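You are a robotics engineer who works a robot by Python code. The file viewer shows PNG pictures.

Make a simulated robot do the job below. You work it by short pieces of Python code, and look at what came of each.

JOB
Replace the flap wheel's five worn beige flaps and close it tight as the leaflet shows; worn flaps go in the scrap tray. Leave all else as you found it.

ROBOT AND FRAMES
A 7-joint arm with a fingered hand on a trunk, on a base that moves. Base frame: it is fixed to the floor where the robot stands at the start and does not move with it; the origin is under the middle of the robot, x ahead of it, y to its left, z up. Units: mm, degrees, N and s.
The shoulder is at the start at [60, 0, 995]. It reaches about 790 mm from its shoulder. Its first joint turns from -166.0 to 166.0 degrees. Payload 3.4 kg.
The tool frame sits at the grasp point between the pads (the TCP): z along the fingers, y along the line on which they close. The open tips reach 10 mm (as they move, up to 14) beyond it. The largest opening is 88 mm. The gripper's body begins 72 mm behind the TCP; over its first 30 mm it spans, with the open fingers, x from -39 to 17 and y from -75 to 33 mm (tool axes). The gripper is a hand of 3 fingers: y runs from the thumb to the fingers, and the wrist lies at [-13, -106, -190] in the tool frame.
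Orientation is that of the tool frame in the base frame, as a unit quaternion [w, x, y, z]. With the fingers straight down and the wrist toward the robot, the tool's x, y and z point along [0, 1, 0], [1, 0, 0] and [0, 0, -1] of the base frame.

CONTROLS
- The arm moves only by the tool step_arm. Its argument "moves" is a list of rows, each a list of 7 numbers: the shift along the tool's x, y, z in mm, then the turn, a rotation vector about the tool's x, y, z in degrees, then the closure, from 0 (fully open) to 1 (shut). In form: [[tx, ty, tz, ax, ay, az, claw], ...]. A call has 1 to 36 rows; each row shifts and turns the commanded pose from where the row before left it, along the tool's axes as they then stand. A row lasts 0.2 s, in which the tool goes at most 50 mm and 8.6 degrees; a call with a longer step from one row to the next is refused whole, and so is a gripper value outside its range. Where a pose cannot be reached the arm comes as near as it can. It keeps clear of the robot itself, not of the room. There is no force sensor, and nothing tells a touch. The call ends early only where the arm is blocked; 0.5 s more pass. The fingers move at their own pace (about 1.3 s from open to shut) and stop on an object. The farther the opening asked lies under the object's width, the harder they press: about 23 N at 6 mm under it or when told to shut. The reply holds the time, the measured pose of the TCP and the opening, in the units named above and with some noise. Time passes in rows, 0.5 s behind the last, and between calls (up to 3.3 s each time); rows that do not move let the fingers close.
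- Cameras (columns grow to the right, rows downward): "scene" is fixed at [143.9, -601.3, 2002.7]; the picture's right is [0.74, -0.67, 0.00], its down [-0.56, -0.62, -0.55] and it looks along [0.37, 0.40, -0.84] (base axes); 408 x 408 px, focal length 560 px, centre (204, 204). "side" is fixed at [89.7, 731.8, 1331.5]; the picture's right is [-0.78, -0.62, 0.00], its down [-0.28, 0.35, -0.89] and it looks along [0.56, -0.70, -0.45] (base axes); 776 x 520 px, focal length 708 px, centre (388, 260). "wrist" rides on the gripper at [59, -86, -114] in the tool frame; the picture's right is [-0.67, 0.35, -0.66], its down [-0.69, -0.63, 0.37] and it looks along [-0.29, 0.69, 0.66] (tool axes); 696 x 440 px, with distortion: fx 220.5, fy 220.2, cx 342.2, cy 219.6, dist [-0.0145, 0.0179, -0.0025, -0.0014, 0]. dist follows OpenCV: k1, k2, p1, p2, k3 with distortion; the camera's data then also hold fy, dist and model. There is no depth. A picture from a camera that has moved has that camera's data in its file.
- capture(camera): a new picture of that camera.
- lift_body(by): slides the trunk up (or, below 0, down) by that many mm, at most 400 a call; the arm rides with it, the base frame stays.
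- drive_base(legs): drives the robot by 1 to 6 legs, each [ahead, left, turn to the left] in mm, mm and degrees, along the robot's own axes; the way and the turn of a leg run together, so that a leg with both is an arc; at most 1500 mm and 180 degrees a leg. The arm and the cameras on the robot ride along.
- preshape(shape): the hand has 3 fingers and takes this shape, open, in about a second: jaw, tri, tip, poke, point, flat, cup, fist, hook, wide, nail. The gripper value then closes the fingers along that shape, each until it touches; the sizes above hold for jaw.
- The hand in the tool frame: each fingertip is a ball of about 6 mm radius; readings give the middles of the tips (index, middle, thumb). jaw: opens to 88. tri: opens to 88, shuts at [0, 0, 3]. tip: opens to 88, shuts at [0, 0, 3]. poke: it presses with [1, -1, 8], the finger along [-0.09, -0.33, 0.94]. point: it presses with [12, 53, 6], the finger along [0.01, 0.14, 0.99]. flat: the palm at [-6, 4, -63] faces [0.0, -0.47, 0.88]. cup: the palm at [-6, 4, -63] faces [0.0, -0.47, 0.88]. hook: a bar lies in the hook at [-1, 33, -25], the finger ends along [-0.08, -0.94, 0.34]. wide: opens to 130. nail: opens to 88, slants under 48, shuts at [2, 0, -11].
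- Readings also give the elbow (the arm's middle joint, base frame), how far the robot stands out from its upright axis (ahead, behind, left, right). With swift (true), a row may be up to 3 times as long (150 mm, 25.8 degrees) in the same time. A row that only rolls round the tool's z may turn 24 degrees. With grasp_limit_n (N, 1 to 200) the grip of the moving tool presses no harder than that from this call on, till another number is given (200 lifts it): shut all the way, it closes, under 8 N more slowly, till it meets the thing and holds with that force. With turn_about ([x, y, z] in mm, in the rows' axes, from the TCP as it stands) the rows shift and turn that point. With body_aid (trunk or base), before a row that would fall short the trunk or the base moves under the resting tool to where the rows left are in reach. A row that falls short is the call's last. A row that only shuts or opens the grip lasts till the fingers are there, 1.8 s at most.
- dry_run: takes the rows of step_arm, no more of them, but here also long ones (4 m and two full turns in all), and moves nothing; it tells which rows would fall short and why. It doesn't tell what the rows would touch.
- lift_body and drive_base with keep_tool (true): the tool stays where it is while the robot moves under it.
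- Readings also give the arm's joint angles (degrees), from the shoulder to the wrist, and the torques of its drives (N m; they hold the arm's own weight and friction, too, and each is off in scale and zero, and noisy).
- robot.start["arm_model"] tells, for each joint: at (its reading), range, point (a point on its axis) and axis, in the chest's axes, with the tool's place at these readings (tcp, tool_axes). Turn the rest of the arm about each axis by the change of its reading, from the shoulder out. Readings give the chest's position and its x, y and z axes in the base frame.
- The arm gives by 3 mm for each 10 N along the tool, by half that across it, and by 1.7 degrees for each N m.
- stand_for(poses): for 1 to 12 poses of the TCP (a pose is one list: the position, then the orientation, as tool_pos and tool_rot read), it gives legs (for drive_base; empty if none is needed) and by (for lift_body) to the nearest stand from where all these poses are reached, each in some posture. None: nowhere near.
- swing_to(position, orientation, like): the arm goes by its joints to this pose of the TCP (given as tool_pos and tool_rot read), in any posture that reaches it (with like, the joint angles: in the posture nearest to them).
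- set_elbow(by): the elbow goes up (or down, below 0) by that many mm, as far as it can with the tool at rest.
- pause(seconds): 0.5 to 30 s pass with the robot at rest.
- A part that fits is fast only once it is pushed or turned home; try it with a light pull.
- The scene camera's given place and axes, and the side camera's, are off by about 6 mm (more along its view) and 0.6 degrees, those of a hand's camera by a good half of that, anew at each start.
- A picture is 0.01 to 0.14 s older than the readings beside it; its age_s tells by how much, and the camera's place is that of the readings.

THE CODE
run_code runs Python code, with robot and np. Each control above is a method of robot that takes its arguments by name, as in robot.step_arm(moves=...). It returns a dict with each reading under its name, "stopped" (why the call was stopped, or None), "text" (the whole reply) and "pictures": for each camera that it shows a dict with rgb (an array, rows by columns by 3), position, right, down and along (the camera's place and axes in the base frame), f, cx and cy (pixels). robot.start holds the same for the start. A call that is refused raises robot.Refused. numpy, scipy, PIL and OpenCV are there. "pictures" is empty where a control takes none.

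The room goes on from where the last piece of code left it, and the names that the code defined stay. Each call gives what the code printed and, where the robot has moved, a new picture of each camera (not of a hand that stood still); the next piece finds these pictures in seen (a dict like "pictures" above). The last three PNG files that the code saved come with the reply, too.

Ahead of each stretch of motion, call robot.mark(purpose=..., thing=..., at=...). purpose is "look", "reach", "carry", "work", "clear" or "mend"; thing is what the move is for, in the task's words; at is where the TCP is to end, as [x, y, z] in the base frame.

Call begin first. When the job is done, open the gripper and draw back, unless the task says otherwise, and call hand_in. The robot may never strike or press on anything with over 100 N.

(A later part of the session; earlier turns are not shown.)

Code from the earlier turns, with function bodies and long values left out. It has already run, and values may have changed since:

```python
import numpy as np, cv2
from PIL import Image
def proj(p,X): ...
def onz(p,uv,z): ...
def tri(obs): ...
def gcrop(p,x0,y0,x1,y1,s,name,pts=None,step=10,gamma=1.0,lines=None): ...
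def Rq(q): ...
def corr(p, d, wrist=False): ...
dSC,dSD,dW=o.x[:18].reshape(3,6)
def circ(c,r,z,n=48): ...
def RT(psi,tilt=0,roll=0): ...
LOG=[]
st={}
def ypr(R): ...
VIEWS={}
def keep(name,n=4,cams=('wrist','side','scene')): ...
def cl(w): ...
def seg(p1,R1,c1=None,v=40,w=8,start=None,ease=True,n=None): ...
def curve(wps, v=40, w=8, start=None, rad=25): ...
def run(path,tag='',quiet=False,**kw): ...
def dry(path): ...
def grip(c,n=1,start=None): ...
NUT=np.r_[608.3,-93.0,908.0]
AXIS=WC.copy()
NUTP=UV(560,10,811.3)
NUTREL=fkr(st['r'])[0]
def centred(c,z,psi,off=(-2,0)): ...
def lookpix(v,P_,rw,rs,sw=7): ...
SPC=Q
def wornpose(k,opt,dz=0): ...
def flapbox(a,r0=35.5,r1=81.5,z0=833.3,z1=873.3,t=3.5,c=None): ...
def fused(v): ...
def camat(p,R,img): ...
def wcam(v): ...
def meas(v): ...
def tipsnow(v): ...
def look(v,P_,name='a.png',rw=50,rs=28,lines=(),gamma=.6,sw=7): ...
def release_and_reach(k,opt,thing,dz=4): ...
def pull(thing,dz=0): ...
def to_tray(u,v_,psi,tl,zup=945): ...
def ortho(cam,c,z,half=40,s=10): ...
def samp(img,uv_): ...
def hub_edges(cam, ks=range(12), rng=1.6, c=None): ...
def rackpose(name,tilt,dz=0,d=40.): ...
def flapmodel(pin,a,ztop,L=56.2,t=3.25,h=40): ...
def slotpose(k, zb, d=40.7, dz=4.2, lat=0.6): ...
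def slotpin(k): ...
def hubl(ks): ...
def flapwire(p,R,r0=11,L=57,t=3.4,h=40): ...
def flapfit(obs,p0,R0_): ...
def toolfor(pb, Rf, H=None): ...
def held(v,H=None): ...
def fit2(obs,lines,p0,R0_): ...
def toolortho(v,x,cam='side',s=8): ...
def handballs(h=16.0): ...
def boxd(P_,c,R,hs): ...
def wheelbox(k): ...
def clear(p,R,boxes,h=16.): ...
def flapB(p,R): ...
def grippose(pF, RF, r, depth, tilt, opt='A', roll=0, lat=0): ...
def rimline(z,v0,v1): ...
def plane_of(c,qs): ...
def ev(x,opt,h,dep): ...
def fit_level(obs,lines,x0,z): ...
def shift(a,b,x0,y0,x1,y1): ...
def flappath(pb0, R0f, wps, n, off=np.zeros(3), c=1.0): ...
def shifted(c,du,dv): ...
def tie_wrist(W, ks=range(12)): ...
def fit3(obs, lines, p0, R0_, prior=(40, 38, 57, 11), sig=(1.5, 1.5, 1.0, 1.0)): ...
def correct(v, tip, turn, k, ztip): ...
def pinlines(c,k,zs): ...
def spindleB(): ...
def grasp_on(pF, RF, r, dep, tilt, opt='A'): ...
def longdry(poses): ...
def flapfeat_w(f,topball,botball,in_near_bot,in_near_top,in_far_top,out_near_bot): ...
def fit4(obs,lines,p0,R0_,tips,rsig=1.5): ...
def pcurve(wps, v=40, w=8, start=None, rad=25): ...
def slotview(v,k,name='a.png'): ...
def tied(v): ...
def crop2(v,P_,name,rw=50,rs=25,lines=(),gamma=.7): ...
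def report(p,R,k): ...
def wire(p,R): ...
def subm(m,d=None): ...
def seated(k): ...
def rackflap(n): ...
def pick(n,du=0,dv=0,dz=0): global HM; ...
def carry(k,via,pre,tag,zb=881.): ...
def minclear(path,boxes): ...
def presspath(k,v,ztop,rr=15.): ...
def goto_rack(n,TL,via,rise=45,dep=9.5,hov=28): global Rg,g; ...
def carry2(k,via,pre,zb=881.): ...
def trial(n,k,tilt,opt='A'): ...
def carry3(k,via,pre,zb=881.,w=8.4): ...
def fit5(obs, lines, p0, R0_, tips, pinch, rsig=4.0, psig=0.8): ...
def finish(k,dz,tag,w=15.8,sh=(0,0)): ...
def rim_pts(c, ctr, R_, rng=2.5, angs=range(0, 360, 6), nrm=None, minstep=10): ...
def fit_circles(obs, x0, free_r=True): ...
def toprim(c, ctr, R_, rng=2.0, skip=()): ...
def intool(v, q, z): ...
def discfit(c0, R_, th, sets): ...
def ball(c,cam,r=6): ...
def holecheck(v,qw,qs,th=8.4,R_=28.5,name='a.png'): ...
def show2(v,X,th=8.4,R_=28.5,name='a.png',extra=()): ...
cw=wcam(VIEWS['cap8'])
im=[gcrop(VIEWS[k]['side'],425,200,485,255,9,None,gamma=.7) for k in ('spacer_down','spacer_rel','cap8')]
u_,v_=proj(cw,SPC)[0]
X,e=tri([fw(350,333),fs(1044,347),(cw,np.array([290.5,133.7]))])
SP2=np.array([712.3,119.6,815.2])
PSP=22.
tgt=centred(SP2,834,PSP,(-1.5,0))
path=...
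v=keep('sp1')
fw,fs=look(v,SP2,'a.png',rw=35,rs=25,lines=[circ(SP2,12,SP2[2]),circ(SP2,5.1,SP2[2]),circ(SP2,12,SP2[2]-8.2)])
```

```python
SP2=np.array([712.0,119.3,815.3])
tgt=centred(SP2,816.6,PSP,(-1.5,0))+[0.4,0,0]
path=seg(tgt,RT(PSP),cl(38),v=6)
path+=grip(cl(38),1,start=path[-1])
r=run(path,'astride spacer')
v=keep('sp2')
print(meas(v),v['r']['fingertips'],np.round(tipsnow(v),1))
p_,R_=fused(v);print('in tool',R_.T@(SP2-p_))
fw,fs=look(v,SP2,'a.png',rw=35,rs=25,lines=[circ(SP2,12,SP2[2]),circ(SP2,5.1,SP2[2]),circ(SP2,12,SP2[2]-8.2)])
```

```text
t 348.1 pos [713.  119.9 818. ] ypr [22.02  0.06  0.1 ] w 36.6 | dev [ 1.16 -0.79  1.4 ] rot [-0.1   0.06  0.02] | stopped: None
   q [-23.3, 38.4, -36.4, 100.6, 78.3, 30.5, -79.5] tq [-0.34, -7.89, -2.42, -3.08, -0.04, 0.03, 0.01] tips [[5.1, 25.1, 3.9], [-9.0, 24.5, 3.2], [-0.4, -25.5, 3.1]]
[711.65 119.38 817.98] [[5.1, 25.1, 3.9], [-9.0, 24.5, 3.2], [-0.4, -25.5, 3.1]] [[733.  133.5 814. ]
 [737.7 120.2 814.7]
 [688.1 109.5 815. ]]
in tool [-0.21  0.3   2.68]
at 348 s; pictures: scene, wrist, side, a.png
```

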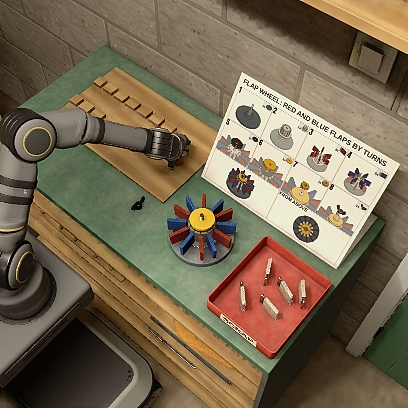

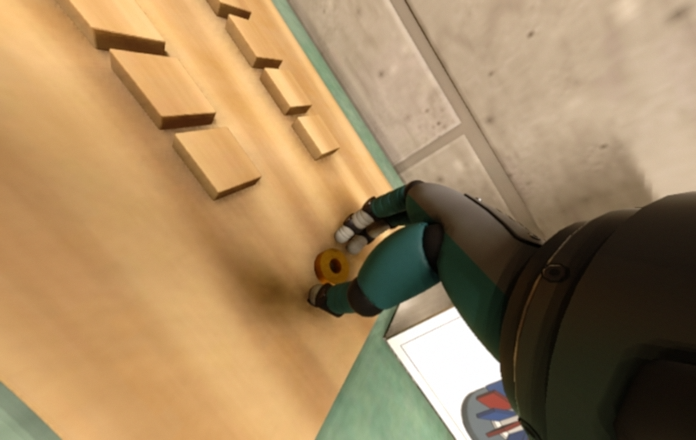

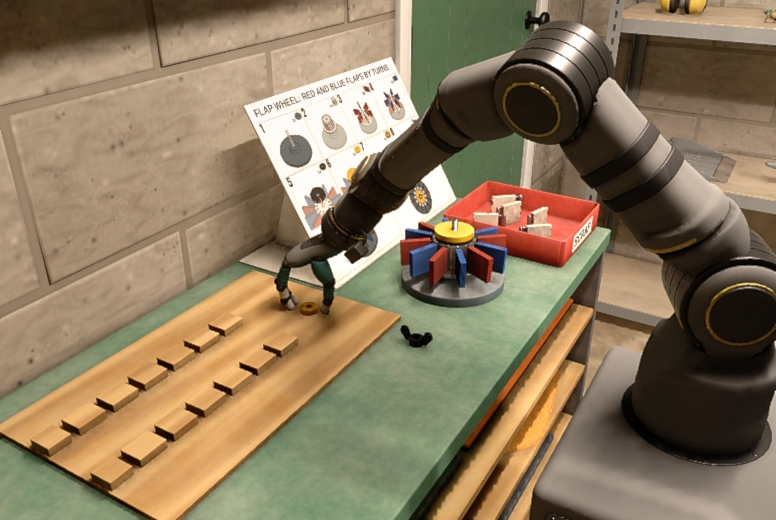

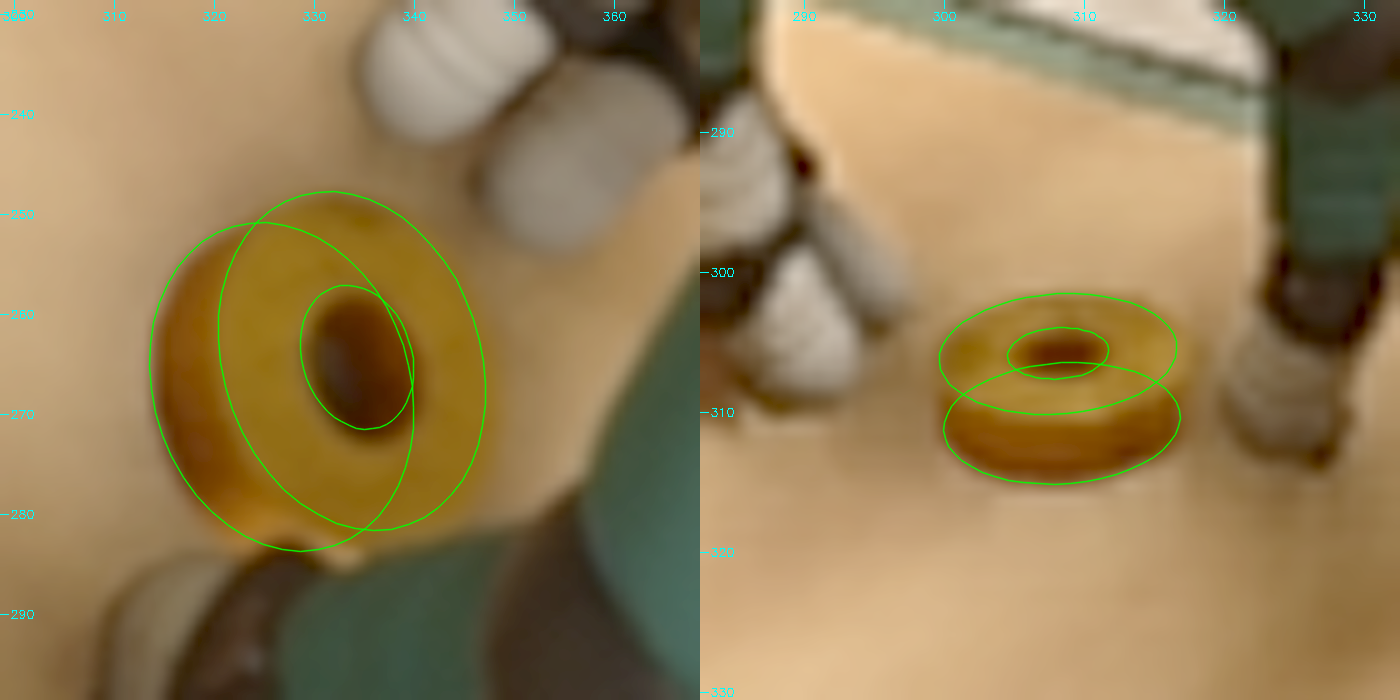

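```python
r=run(grip(1.,3),'grip spacer2',grasp_limit_n=7)
v=keep('sp3',cams=('wrist','side'))
print(meas(v),v['r']['fingertips'],np.round(tipsnow(v),1))
p_,R_=fused(v);print('in tool',R_.T@(SP2-p_))
fw,fs=look(v,SP2,'a.png',rw=35,rs=25,lines=[circ(SP2,12,SP2[2]),circ(SP2,5.1,SP2[2]),circ(SP2,12,SP2[2]-8.2)])
```

```text
t 349.4 pos [712.3 120.9 818.2] ypr [22.02 -0.22 -0.13] w 20.5 | dev [0.46 0.21 1.6 ] rot [ 0.25 -0.03  0.02] | stopped: None
   q [-23.1, 38.3, -36.1, 100.7, 78.9, 30.3, -80.2] tq [0.48, -8.72, -2.82, -2.41, -0.18, -0.26, -0.04] tips [[4.8, 16.6, 3.4], [-8.4, 14.0, 3.3], [-0.3, -17.0, 2.2]]
[712.65 120.84 818.43] [[4.8, 16.6, 3.4], [-8.4, 14.0, 3.3], [-0.3, -17.0, 2.2]] [[726.2 131.5 815.1]
 [728.8 118.3 815.1]
 [697.  114.2 816.2]]
in tool [-1.2  -1.18  3.12]
at 349 s; pictures: scene, wrist, side, a.png
```

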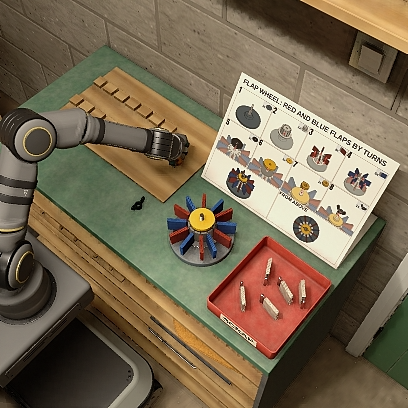

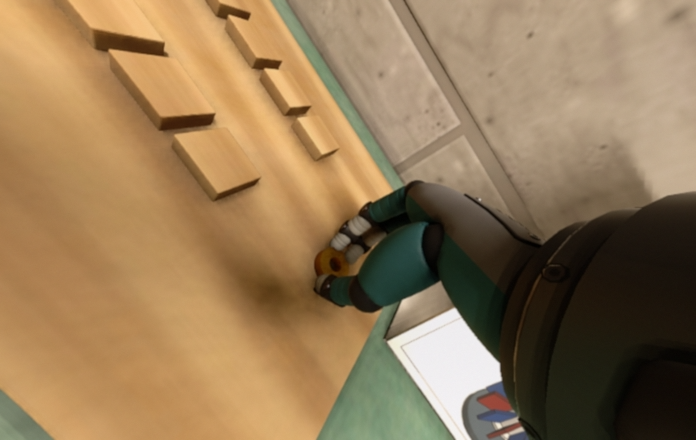

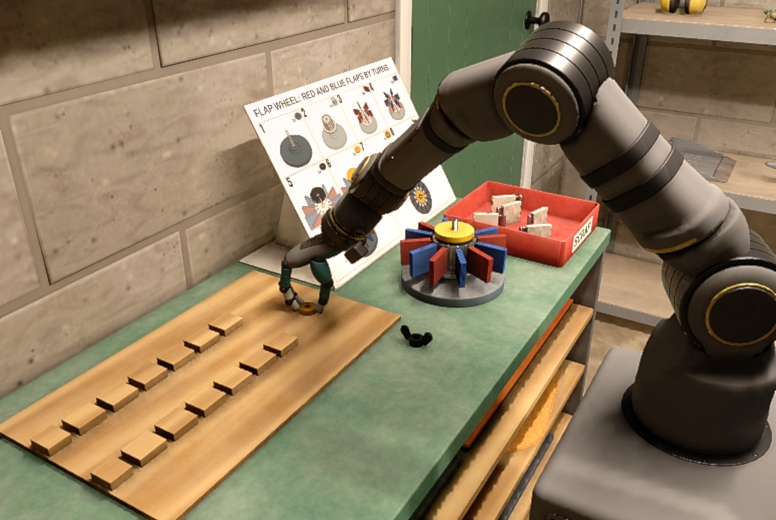

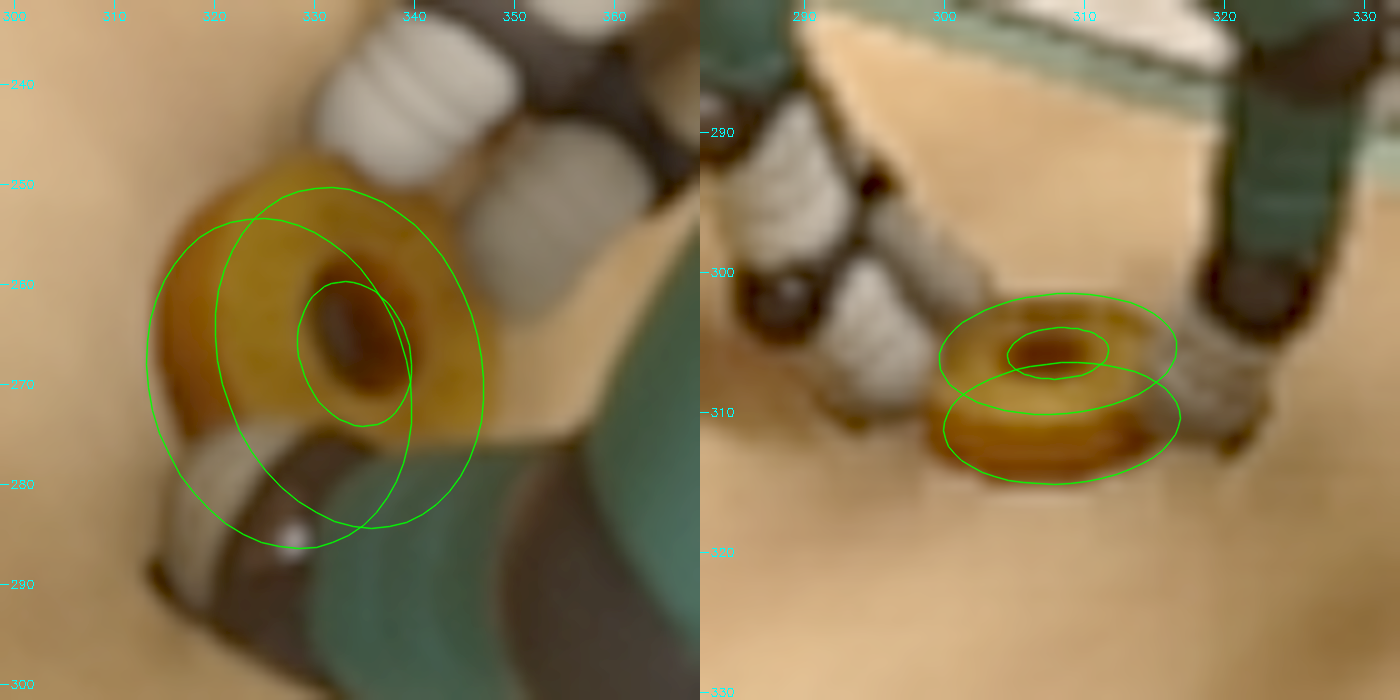

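```python
robot.mark(purpose='carry',thing='brass spacer',at=[607,-91,903])
p0=st['cp'].copy();R=st['cR']
path=[(p0+[0,0,dz],R,1.) for dz in (2,5,10,15,18)]
r=run(path,'lift spacer2')
v=keep('sp4',cams=('wrist','side'))
p_,R_=fused(v);print(p_,v['r']['fingertips'])
HS=np.array([-0.8,0.3,3.0]);X=p_+R_@HS
fw,fs=look(v,X,'a.png',rw=35,rs=25,lines=[circ(X,12,X[2]),circ(X,5.1,X[2]),circ(X,12,X[2]-8.2)])
```

```text
t 350.8 pos [713.4 120.1 832.9] ypr [22.02 -0.16 -0.03] w 19.8 | dev [ 1.56 -0.59 -1.7 ] rot [0.16 0.03 0.02] | stopped: None
   q [-24.6, 36.6, -37.9, 100.5, 74.9, 31.4, -76.1] tq [-0.54, -10.87, -3.1, -4.43, 0.05, -0.03, 0.11] tips [[4.8, 16.6, 3.4], [-9.9, 14.5, 2.7], [0.4, -15.7, 1.8]]
[712.88 121.09 833.61] [[4.8, 16.6, 3.4], [-9.9, 14.5, 2.7], [0.4, -15.7, 1.8]]
at 351 s; pictures: scene, wrist, side, a.png
```

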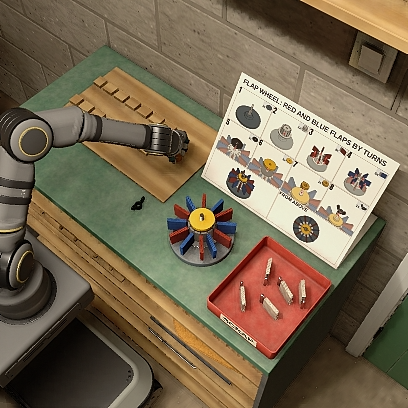

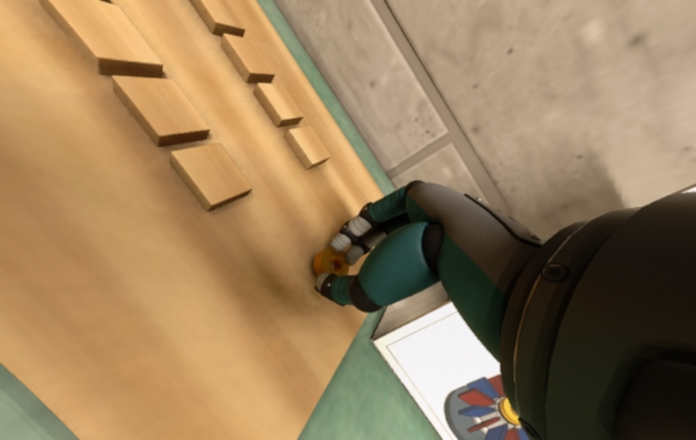

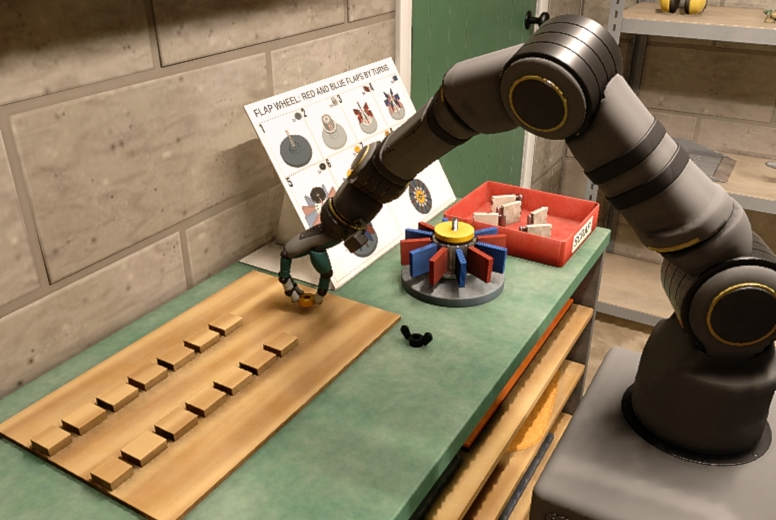

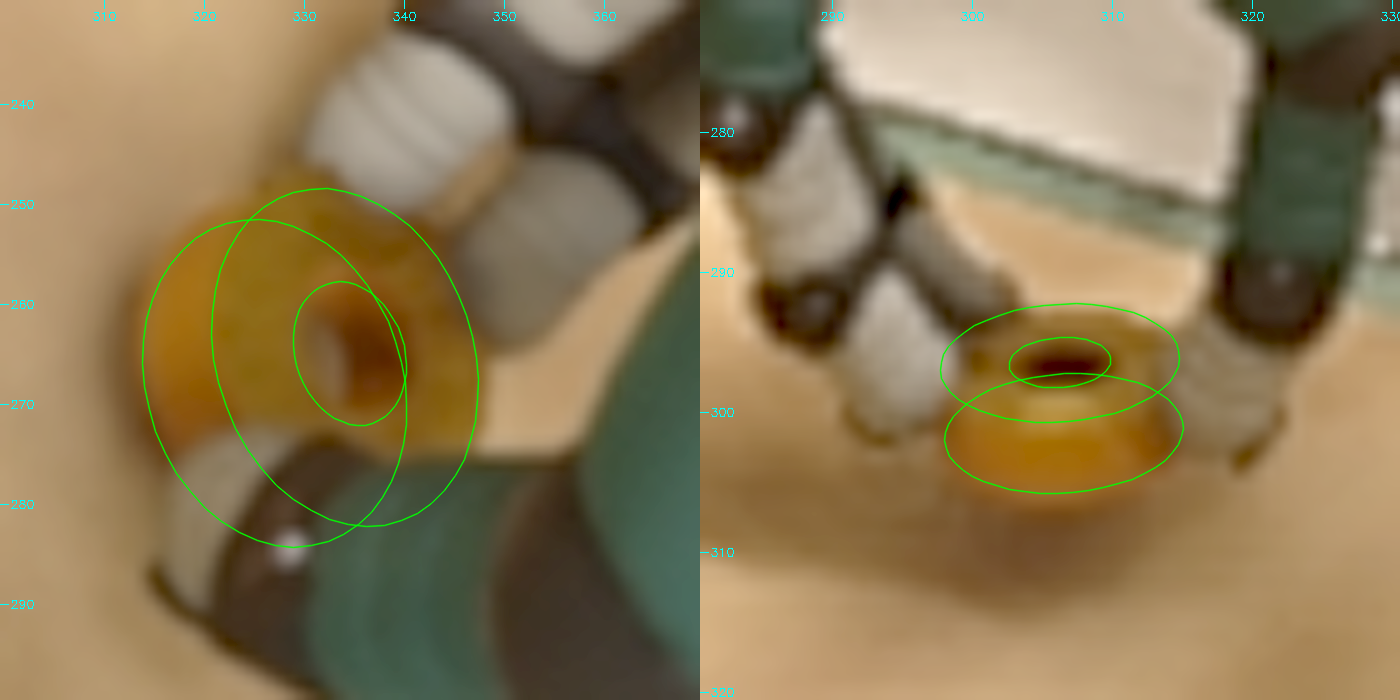

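```python
v=keep('sp5',n=8,cams=('wrist','side'))
def enh(c,x0,y0,x1,y1,s,lines=None,g=2.2):
    c2=dict(c);im=c['rgb'].astype(float);sub=im[int(y0):int(y1),int(x0):int(x1)];lo,hi=np.percentile(sub,1),np.percentile(sub,97)
    c2['rgb']=np.clip((im-lo)/(hi-lo)*255,0,255).astype(np.uint8)
    return gcrop(c2,x0,y0,x1,y1,s,None,gamma=.75,lines=lines,step=5)
a=enh(VIEWS['sp3']['wrist'],305,240,355,290,15);b=enh(v['wrist'],305,240,355,290,15)
Image.fromarray(np.hstack([a,b])).save('a.png')
a=enh(VIEWS['sp3']['side'],292,294,322,319,25);b=enh(v['side'],291,285,321,310,25)
Image.fromarray(np.hstack([a,b])).save('b.png')
```

```text
at 351 s; pictures: a.png, b.png
```

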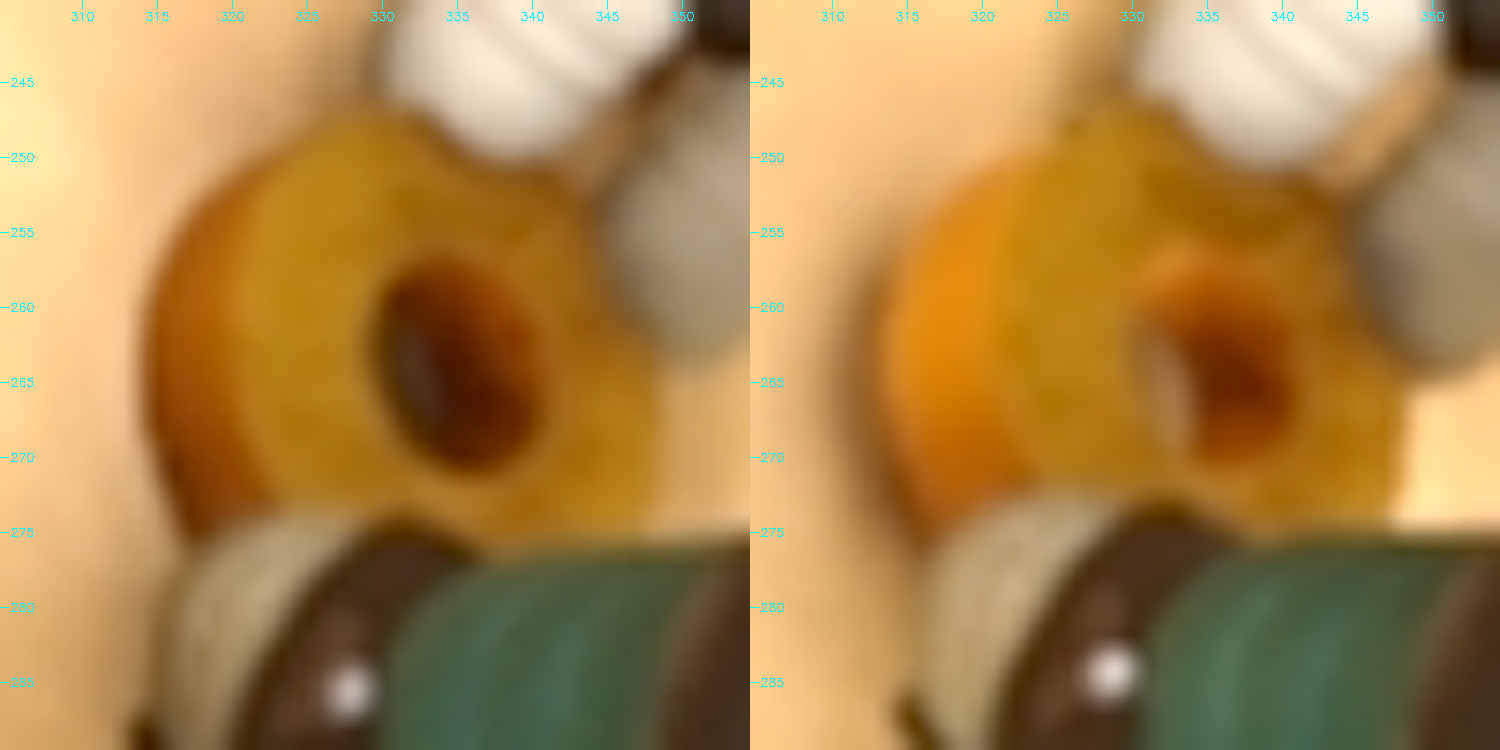

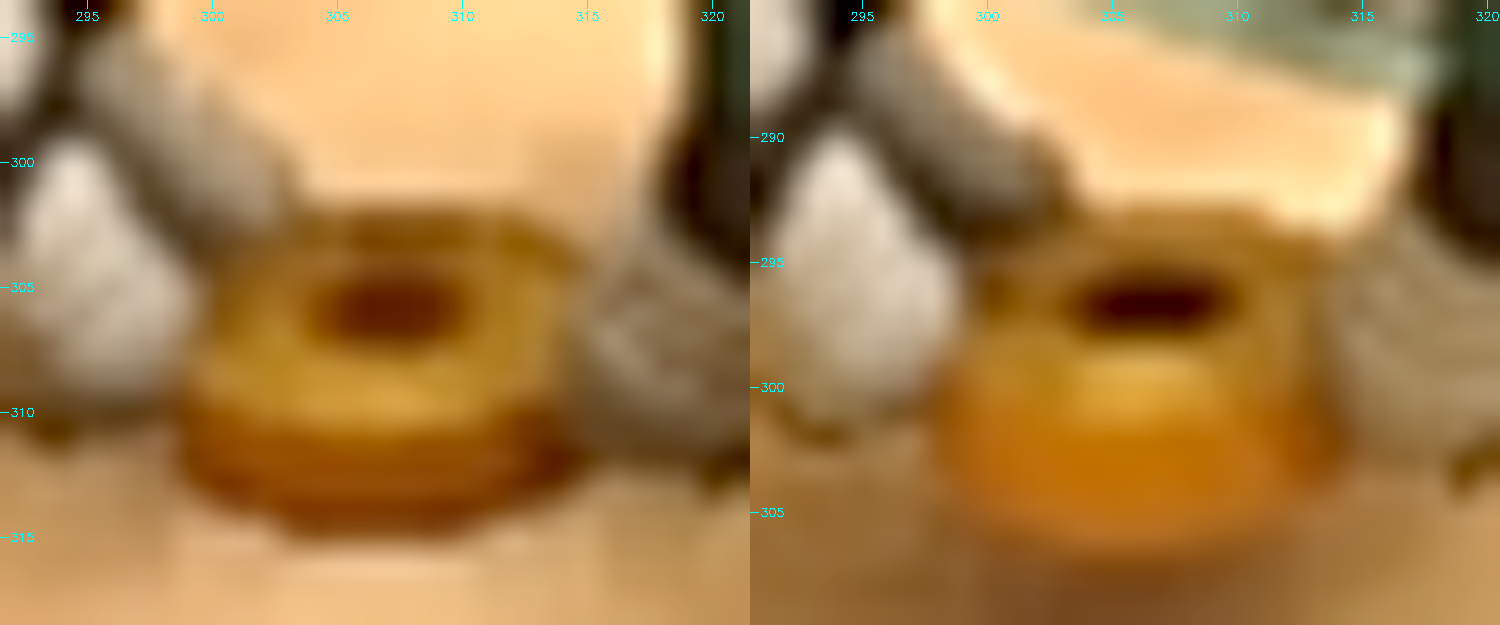

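```python
HS=np.array([-1.0,0.3,3.0])
tg=np.r_[AXIS+[0.3,-0.2],0]-RT(35)@np.r_[HS[:2],0];tg[2]=922.0;tg[:2]-=[1.5,-1.0]
p0=st['cp'].copy()
path=curve([(p0+[-4,-8,48],(PSP+1,0),1.),(np.r_[tg[:2]+[22,50],940],(32,0),1.),(np.r_[tg[:2]+[1,4],934],(35,0),1.)],v=34,w=8,rad=40)
path+=seg(tg,RT(35),1.,v=5,start=path[-1])
path+=grip(1.,1,start=path[-1])
dry(path)
r=run(path,'spacer to spindle')
v=keep('sp6',n=8)
p_,R_=fused(v);X=p_+R_@HS;print(p_,v['r']['fingertips'],X-np.r_[AXIS,907.2])
def show3(v,X,th=8.2,R_=12,name='a.png',extra=()):
    cw=wcam(v);cs=shifted(corr(v['side'],dSD),0,.5)
    sp=[circ(AXIS,4,907.2),circ(AXIS,29.7,889),circ(X,5.1,X[2]),circ(X,R_,X[2]),circ(X,R_,X[2]-th)]+list(extra)
    a=gcrop(cs,430,195,480,245,16,None,gamma=.7,lines=[proj(cs,l) for l in sp])
    b=gcrop(cw,275,230,355,310,10,None,gamma=.7,lines=[proj(cw,l) for l in sp])
    Image.fromarray(np.hstack([a,b])).save(name)
show3(v,X)
```

```text
every row is in reach
fingertips at the last pose, as now bent (base frame): [[618.0, -79.0, 919.0], [625.0, -92.0, 919.0], [595.0, -101.0, 920.0]]
t 354.1 pos [608.  -93.  920.9] ypr [34.87 -0.05  0.15] w 20.1 | dev [ 2.24 -1.69 -1.1 ] rot [-0.05  0.15 -0.13] | stopped: None
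   q [-0.3, 23.8, -49.8, 102.7, 61.3, 65.0, -102.4] tq [0.11, -7.66, -2.0, -4.51, 0.27, 0.12, 0.04] tips [[4.7, 14.8, 3.1], [-8.5, 12.5, 2.7], [-0.2, -17.1, 1.8]]
[608.15 -93.56 920.95] [[4.7, 14.8, 3.1], [-8.5, 12.5, 2.7], [-0.2, -17.1, 1.8]] [ 1.18 -1.45 10.75]
at 354 s; pictures: scene, wrist, side, a.png
```

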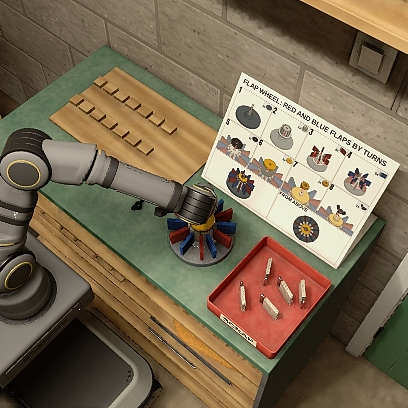

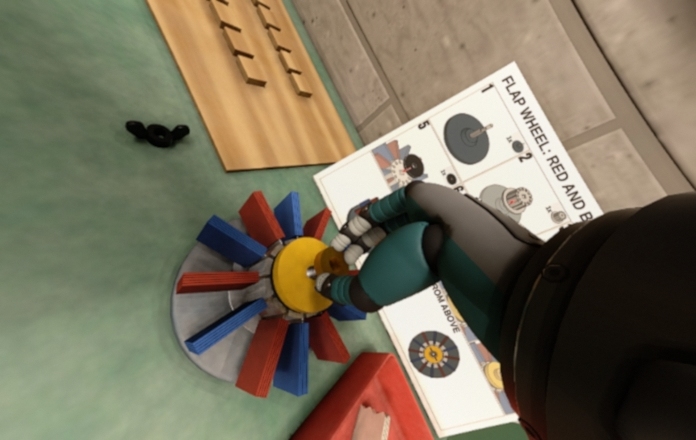

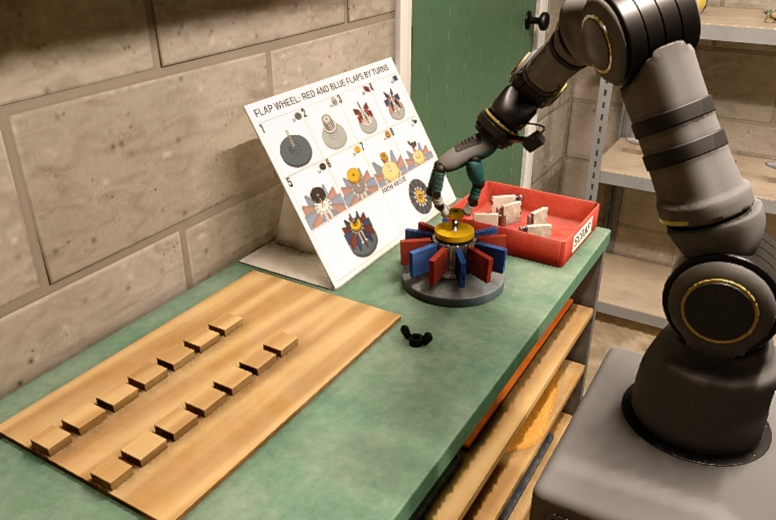

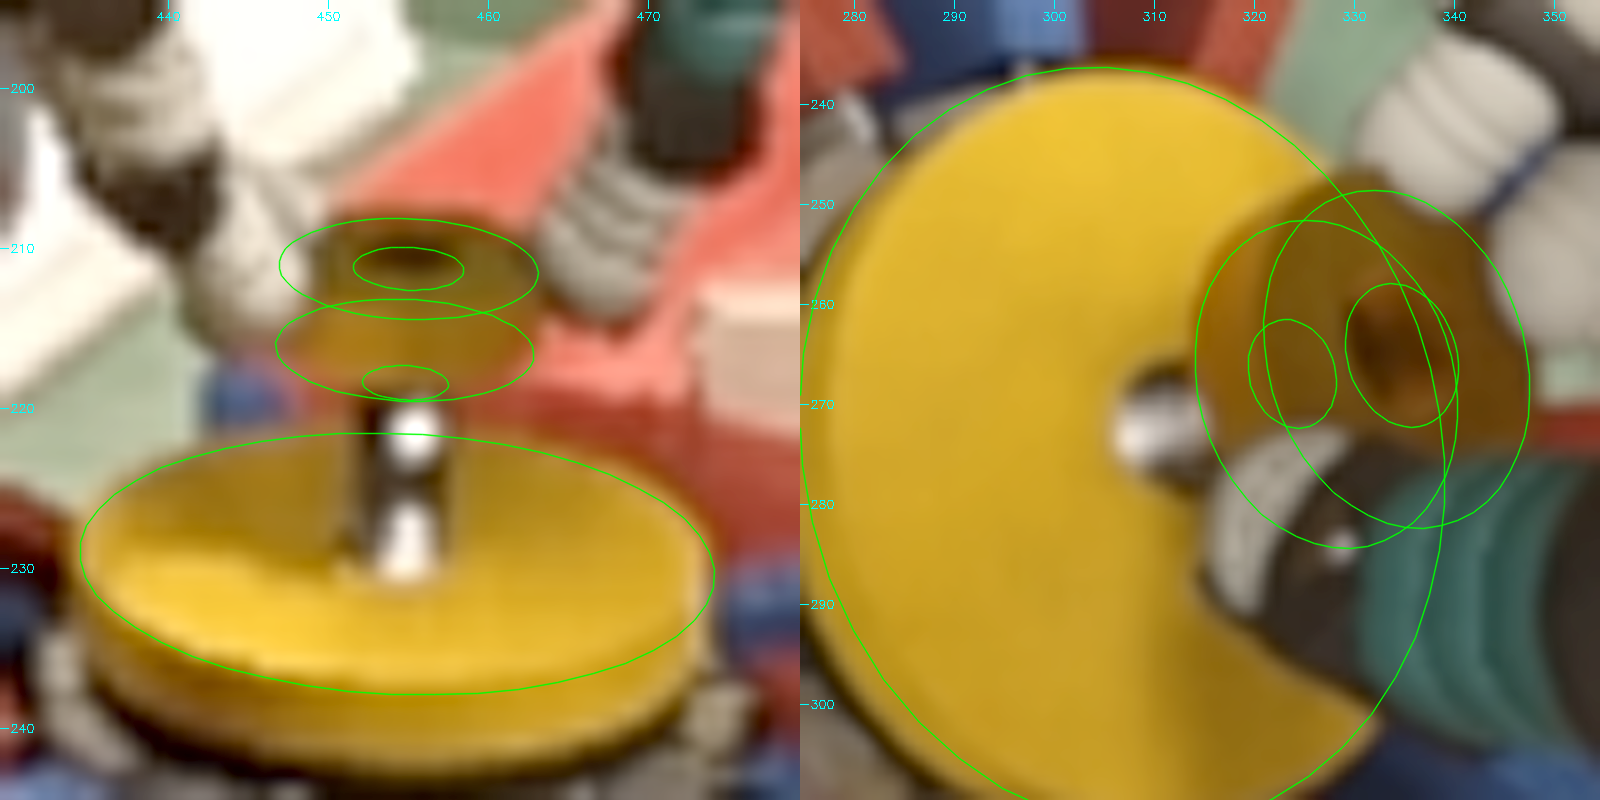

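```python
v=VIEWS['sp6'];cw=wcam(v);cs=shifted(corr(v['side'],dSD),0,.5)
Xh,e=tri([(cw,np.array([335.2,263.7])),(cs,np.array([455.2,210.8]))]);print('hole',Xh-np.r_[AXIS,907.2],e)
print('pred foot',proj(cw,np.r_[AXIS,889]),proj(cs,np.r_[AXIS,889]),proj(cs,np.r_[AXIS,907.2]))
a=enh(v['wrist'],298,240,353,290,15,lines=[proj(cw,circ(AXIS,4,889)),proj(cw,circ(AXIS,5.1,889)),proj(cw,circ(Xh,5.1,Xh[2])),proj(cw,circ(Xh,12,Xh[2])),proj(cw,circ(Xh,12,Xh[2]-8.2))])
v8=VIEWS['cap8'];c8=wcam(v8)
b=enh(v8['wrist'],290,255,340,305,15,lines=[proj(c8,circ(AXIS,4,889)),proj(c8,circ(AXIS,5.1,889)),proj(c8,circ(AXIS,4,907.2))])
Image.fromarray(np.hstack([a,b])).save('a.png')
```

```text
hole [ 0.61 -0.74 12.03] [array([-0.18,  0.1 ]), array([-0.06, -0.07])]
pred foot [[310.07 271.94]] [[454.29 229.55]] [[454.84 218.43]]
at 354 s; pictures: a.png
```

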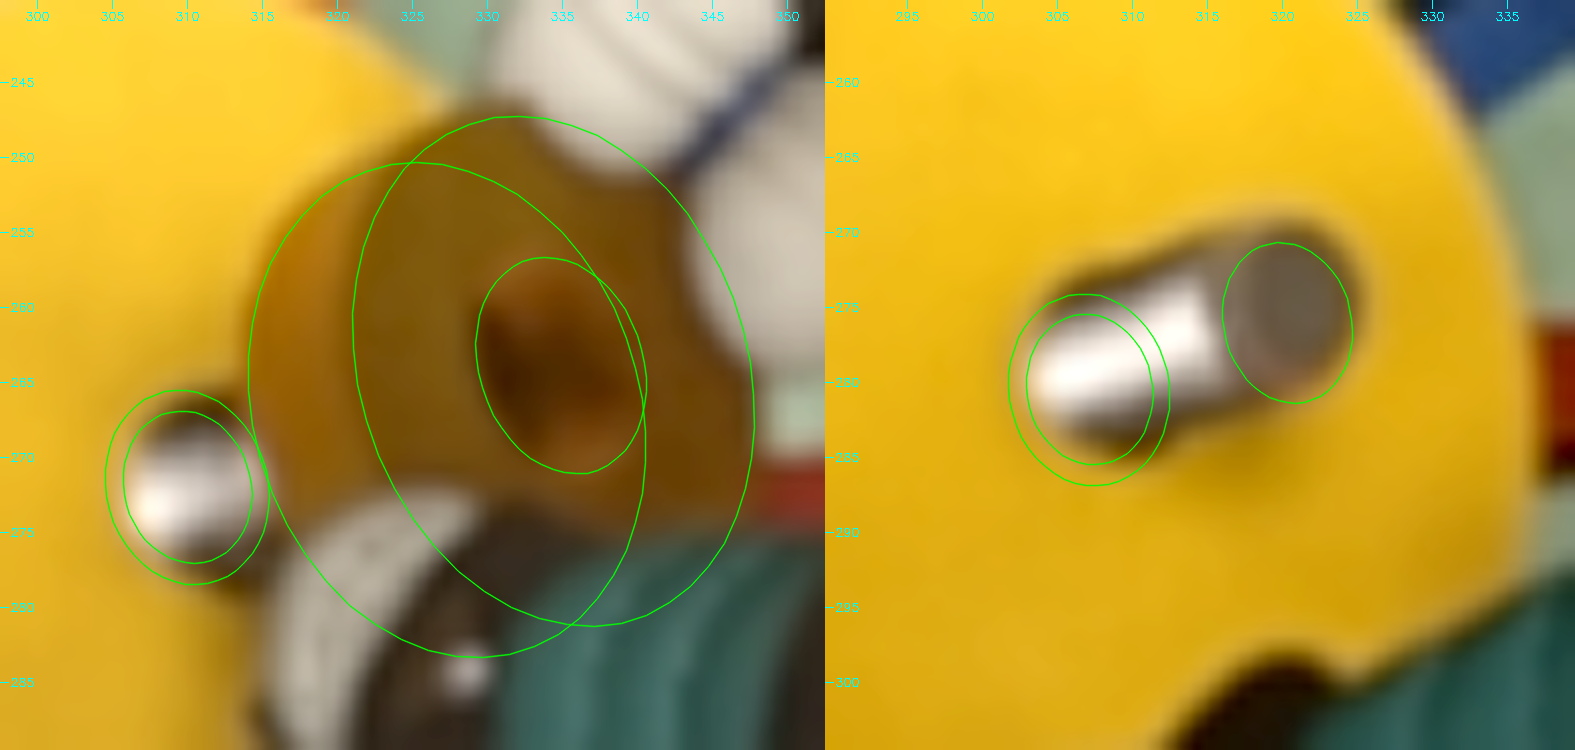

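```python
p0=st['cp'].copy();R=st['cR']
path=[(p0+[-0.1,0.15,dz],R,1.) for dz in (-1,-2.7,-4.7,-7,-9.5,-11.5)]
r=run(path,'spacer on')
v=keep('sp7')
p_,R_=fused(v);HS=np.array([-0.1,0.2,1.8]);X=p_+R_@HS;print(p_,v['r']['fingertips'],X-np.r_[AXIS,907.2])
show3(v,X)
```

```text
t 355.5 pos [607.5 -92.3 911. ] ypr [34.87 -0.05  0.15] w 20.1 | dev [ 1.84 -1.14  0.5 ] rot [-0.05  0.15 -0.13] | stopped: None
   q [0.3, 24.5, -49.1, 103.7, 62.4, 64.2, -104.0] tq [0.15, -7.61, -2.42, -4.12, 0.18, -0.01, 0.03] tips [[4.7, 14.8, 3.1], [-9.0, 14.7, 4.0], [-0.2, -17.1, 1.8]]
[606.99 -92.26 910.98] [[4.7, 14.8, 3.1], [-9.0, 14.7, 4.0], [-0.2, -17.1, 1.8]] [-0.58  0.53  1.98]
at 356 s; pictures: scene, wrist, side, a.png
```

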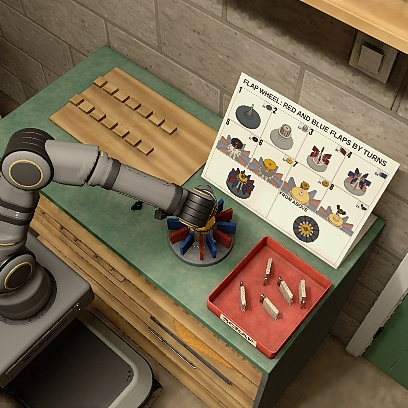

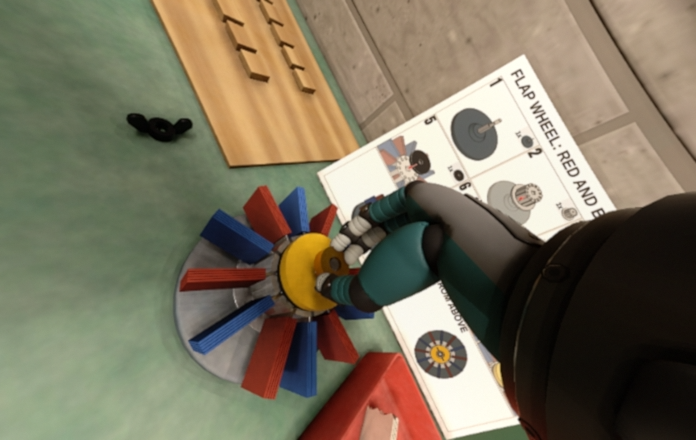

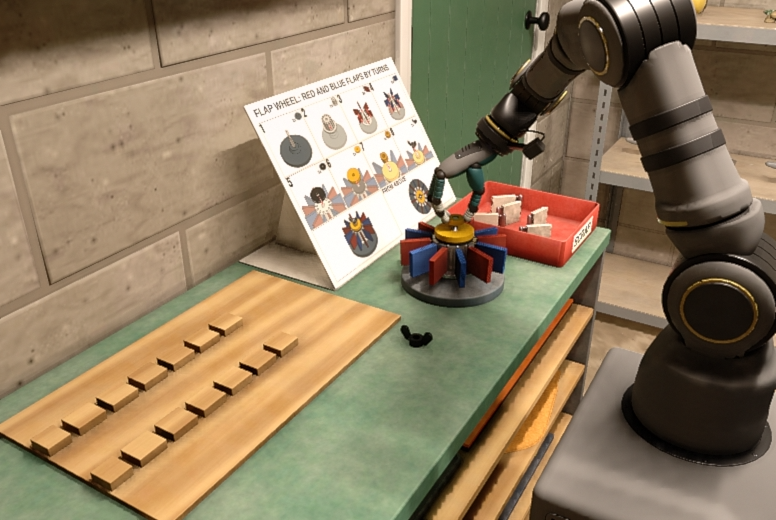

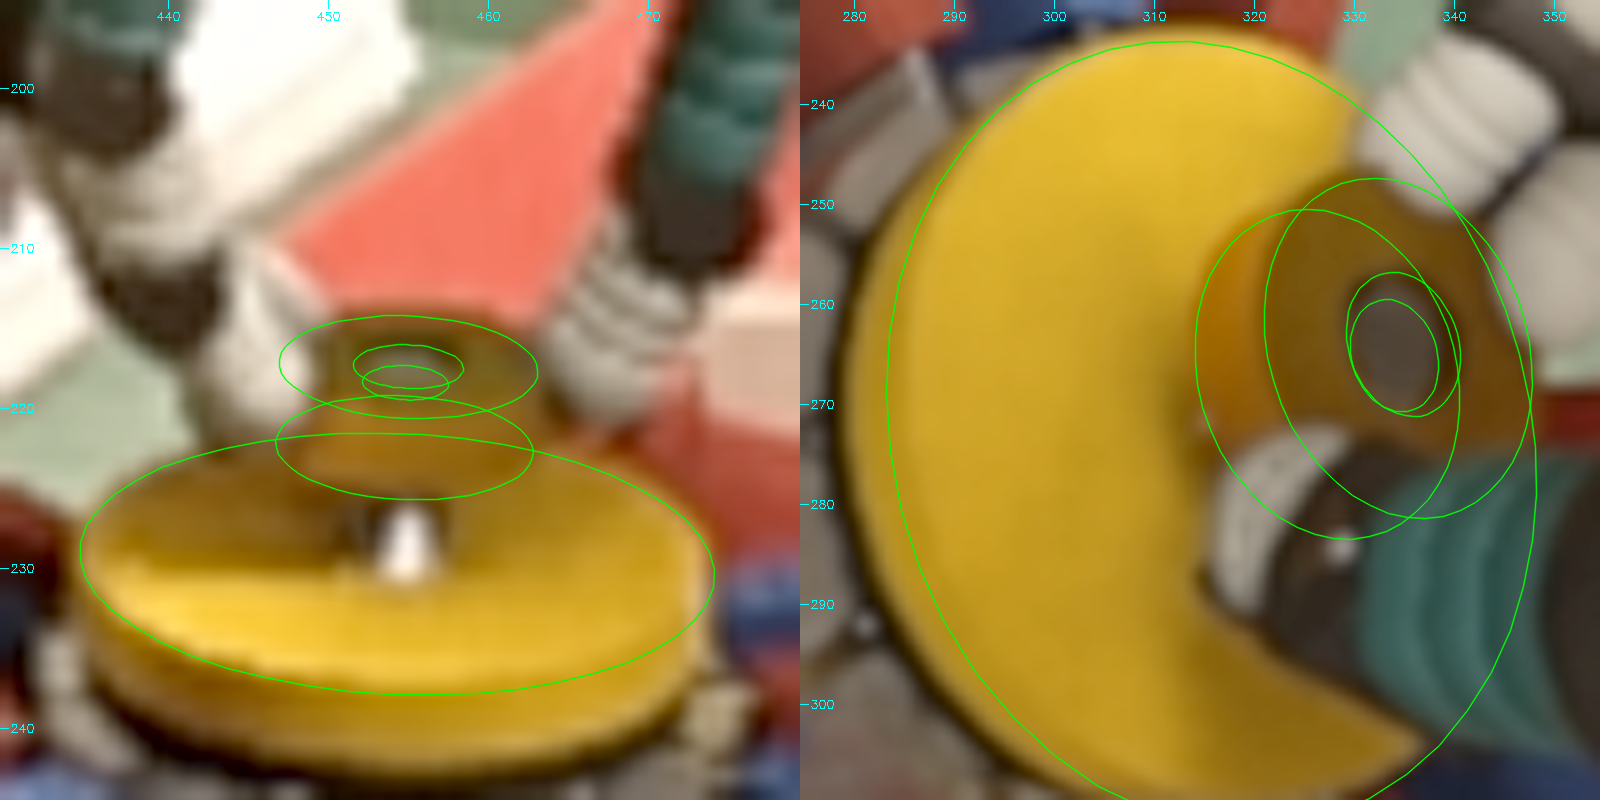

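```python
p0=st['cp'].copy();R=st['cR']
path=[(np.r_[p0[:2],z],R,1.) for z in (908,904.5,902,900.7,900.5)]
r=run(path,'spacer down2',quiet=True)
robot.mark(purpose='clear',thing='brass spacer',at=[607,-92,930])
path=grip(cl(38),2)+[(np.r_[p0[:2],z],R,cl(38)) for z in (903.5,912,923,930)]
r=run(path,'spacer release')
v=keep('sp8',n=8)
p_,R_=fused(v);print(p_,v['r']['fingertips'])
show3(v,np.r_[AXIS,897])
print(NUTP,NUTREL,NUT)
for t,r in LOG[:45]: print(t,np.round(r['tool_pos'],1),np.round(ypr(Rq(r['tool_rot'])),1),r['fingertips'])
```

```text
t 359.8 pos [607.8 -92.2 928.7] ypr [34.87 -0.05  0.15] w 36.6 | dev [ 2.14 -1.04 -1.3 ] rot [-0.05  0.15 -0.13] | stopped: None
   q [-1.6, 23.4, -51.4, 102.1, 60.8, 65.9, -101.5] tq [0.16, -7.43, -2.15, -4.6, 0.16, 0.17, 0.12] tips [[5.0, 25.7, 4.9], [-9.0, 25.4, 4.0], [0.4, -25.1, 2.6]]
[607.41 -92.8  928.72] [[5.0, 25.7, 4.9], [-9.0, 25.4, 4.0], [0.4, -25.1, 2.6]]
[553.76  83.98 811.3 ] [553.55  82.62 810.19] [608.3 -93.  908. ]
drive [ 572.8 -198.2 1048.2] [ 7.5 -0.  -0. ] [[5.4, 48.3, 2.5], [-8.8, 49.4, 3.0], [0.4, -49.8, 0.7]]
over nut [606.9 -93.4 942.7] [13.2 -0.1 -0.1] [[4.9, 24.6, 3.4], [-8.7, 25.7, 3.2], [0.1, -26.0, 2.7]]
grip nut [611.2 -92.9 907.5] [13.2 -0.1 -0.1] [[4.7, 9.3, 2.8], [-9.0, 7.8, 3.6], [0.4, -17.0, 1.5]]
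crack [611.3 -94.  908. ] [37.9  0.1 -0.3] [[4.5, 10.0, 3.6], [-8.6, 4.0, 1.7], [1.1, -14.0, 2.3]]
stroke1 [610.9 -90.4 908.8] [106.2   0.3  -0.5] [[4.5, 10.0, 3.6], [-10.6, 4.8, 3.1], [-0.3, -13.0, 0.9]]
back1 [609.  -93.5 907.3] [-84.2  -0.3  -0. ] [[4.8, 33.1, 3.4], [-9.0, 32.9, 3.7], [0.3, -33.3, 3.3]]
stroke2 [609.5 -93.9 908.1] [102.2   0.2   0. ] [[4.4, 13.1, 3.3], [-8.4, 10.1, 2.8], [-0.4, -13.0, 2.5]]
stroke3 [604.7 -94.  908.7] [100.2  -0.    0.2] [[6.5, 9.5, 2.7], [-10.0, 11.8, 2.4], [1.9, -10.5, 2.3]]
pull1 [606.1 -94.  910.8] [100.2  -0.    0.1] [[6.5, 9.5, 2.7], [-8.9, 11.6, 2.2], [0.5, -11.5, 2.5]]
back3 [609.7 -92.1 908.1] [-87.9  -0.1   0.1] [[5.3, 25.2, 3.4], [-10.3, 25.3, 3.4], [-0.5, -25.2, 2.1]]
stroke4 [606.2 -93.2 911.6] [100.1   0.3   0.3] [[5.0, 11.5, 3.2], [-10.1, 10.5, 3.0], [1.3, -13.2, 2.5]]
stroke [606.1 -92.2 913.2] [99.8 -0.   0.1] [[6.5, 9.8, 3.8], [-9.9, 10.1, 3.7], [0.7, -13.2, 2.1]]
stroke [605.4 -92.7 914.3] [100.    0.1   0. ] [[4.8, 9.0, 4.0], [-9.9, 10.1, 3.7], [-0.6, -14.0, 2.8]]
spin1 [655.2 -74.3 920. ] [39.9  0.2 -0.1] [[4.9, 36.7, 2.7], [-9.1, 38.7, 4.0], [0.2, -39.5, 3.3]]
spin2 [610.2 -94.3 913.7] [-121.9   -0.    -0.1] [[4.2, 26.8, 3.5], [-8.8, 27.6, 3.4], [0.3, -28.1, 2.4]]
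grip nut [610.4 -93.5 913.3] [-124.8   -0.1    0. ] [[4.8, 11.6, 2.8], [-9.1, 10.9, 4.0], [1.4, -13.3, 2.8]]
nut up [610.  -94.5 922.3] [-124.8   -0.1    0. ] [[4.8, 11.6, 2.8], [-8.2, 11.8, 2.3], [1.4, -13.3, 2.8]]
nut down [551.6  82.4 812.6] [-82.2   0.1  -0.2] [[4.2, 10.3, 2.1], [-8.2, 11.8, 2.3], [0.3, -13.6, 2.4]]
nut set [551.7  82.6 810.8] [-82.2   0.1  -0.2] [[4.2, 10.3, 2.1], [-8.2, 11.8, 2.3], [0.3, -13.6, 2.4]]
nut open [551.6  82.6 810.8] [-82.2   0.1  -0.2] [[4.0, 23.1, 4.3], [-9.3, 24.2, 3.5], [-0.4, -24.6, 3.4]]
over spacer [608.3 -94.5 915.2] [-82.2   0.1  -0.1] [[4.8, 26.5, 3.2], [-10.3, 25.7, 4.4], [-0.3, -28.5, 2.6]]
grip spacer [610.9 -93.1 899.3] [-82.2   0.   -0.1] [[4.8, 15.1, 3.6], [-9.0, 14.5, 4.3], [-0.3, -18.9, 3.2]]
spacer up [610.  -93.2 921.3] [-82.2   0.1  -0.2] [[4.4, 9.5, 3.3], [-9.6, 12.8, 3.1], [0.7, -11.5, 2.2]]
spacer down [716.  116.3 822.3] [-82.2  -0.3  -0.4] [[5.1, 7.2, 2.1], [-10.1, 11.8, 2.2], [1.7, -12.9, 1.6]]
spacer open [716.5 117.7 820.8] [-82.3  -0.1  -0.1] [[5.1, 23.0, 2.7], [-10.5, 24.0, 3.0], [0.2, -24.8, 2.1]]
over cap [611.7 -90.6 911.5] [-82.2  -0.1  -0. ] [[5.2, 43.3, 3.5], [-8.8, 44.3, 3.2], [-0.2, -43.8, 2.0]]
grip cap [609.9 -91.6 887.3] [-82.2  -0.1  -0.1] [[5.4, 31.0, 3.0], [-10.2, 30.8, 3.7], [0.5, -31.3, 2.7]]
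cap up [610.8 -90.  901.1] [-82.2  -0.2  -0.1] [[5.2, 30.9, 4.1], [-8.4, 31.1, 2.6], [1.4, -30.9, 1.7]]
cap down [678.6 206.8 825.6] [-30.2  -0.   -0.2] [[3.9, 29.6, 4.2], [-8.4, 31.1, 2.6], [-1.2, -31.2, 1.9]]
cap set [677.3 206.8 824. ] [-30.2  -0.1  -0.3] [[3.9, 29.6, 4.2], [-8.4, 31.1, 2.6], [-0.1, -31.3, 2.1]]
cap open [678.5 208.2 820. ] [-30.1  -0.   -0.2] [[5.8, 41.1, 4.2], [-10.4, 40.4, 3.3], [0.1, -42.8, 1.6]]
over washer [608.7 -91.6 907.5] [-30.1  -0.   -0.2] [[4.5, 42.3, 3.0], [-10.4, 40.4, 3.3], [0.1, -42.8, 1.6]]
at washer [608.3 -90.5 887.2] [-30.3  -0.2   0. ] [[4.2, 36.9, 4.2], [-10.0, 37.5, 2.8], [0.2, -37.4, 3.5]]
grip washer [607.8 -90.6 884. ] [-30.1  -0.1  -0.1] [[4.7, 31.6, 4.0], [-9.5, 32.8, 4.1], [-0.1, -32.3, 2.7]]
washer up [609.  -89.6 900.3] [-30.1  -0.2   0. ] [[5.5, 20.2, 3.1], [-9.3, 20.6, 3.0], [0.1, -18.6, 2.6]]
clear [606.8 -94.4 916.4] [-30.1  -0.1  -0.1] [[5.8, 40.4, 4.0], [-8.5, 40.3, 4.6], [-0.5, -42.1, 3.0]]
nail [606.6 -94.2 916.4] [-30.1  -0.2   0. ] [[-0.4, 47.5, 3.5], [-7.8, -2.4, -35.4], [0.0, -49.0, 1.0]]
nail54 [607.6 -94.6 906.1] [-30.1  -0.2   0. ] [[0.9, 32.9, -8.1], [-7.5, -4.2, -39.9], [-0.8, -32.1, -8.3]]
nails down [604.8 -96.7 875. ] [-30.3  -0.2   0. ] [[0.9, 32.9, -8.1], [-8.3, -3.2, -38.2], [-0.8, -32.1, -8.3]]
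nails on [605.3 -95.9 874.6] [-30.3  -0.2   0. ] [[0.0, 33.4, -7.5], [-8.3, -3.2, -38.2], [-0.8, -32.1, -8.3]]
nail lift [604.3 -96.7 893.5] [-30.1  -0.2   0. ] [[0.1, 28.2, -10.9], [-7.8, -2.6, -40.1], [1.3, -29.8, -10.7]]
nails on 2 [606.8 -96.6 873.6] [-30.1  -0.2   0. ] [[0.8, 32.7, -6.7], [-7.8, -2.6, -40.1], [0.3, -33.7, -8.3]]
nail shut [605.5 -97.2 872.6] [-30.3  -0.   -0.2] [[0.0, 30.6, -10.3], [-6.4, -3.5, -46.8], [0.0, -31.2, -10.1]]
washer up 2 [604.8 -97.  891.6] [-30.3  -0.1  -0.1] [[-0.2, 28.6, -9.7], [-7.2, -2.4, -48.3], [-0.7, -29.5, -9.9]]
pause [604.7 -97.  891.5] [-30.1  -0.2   0. ] [[-0.2, 28.6, -9.7], [-7.2, -2.4, -48.3], [-0.7, -29.5, -9.9]]
at 360 s; pictures: scene, wrist, side, a.png
```

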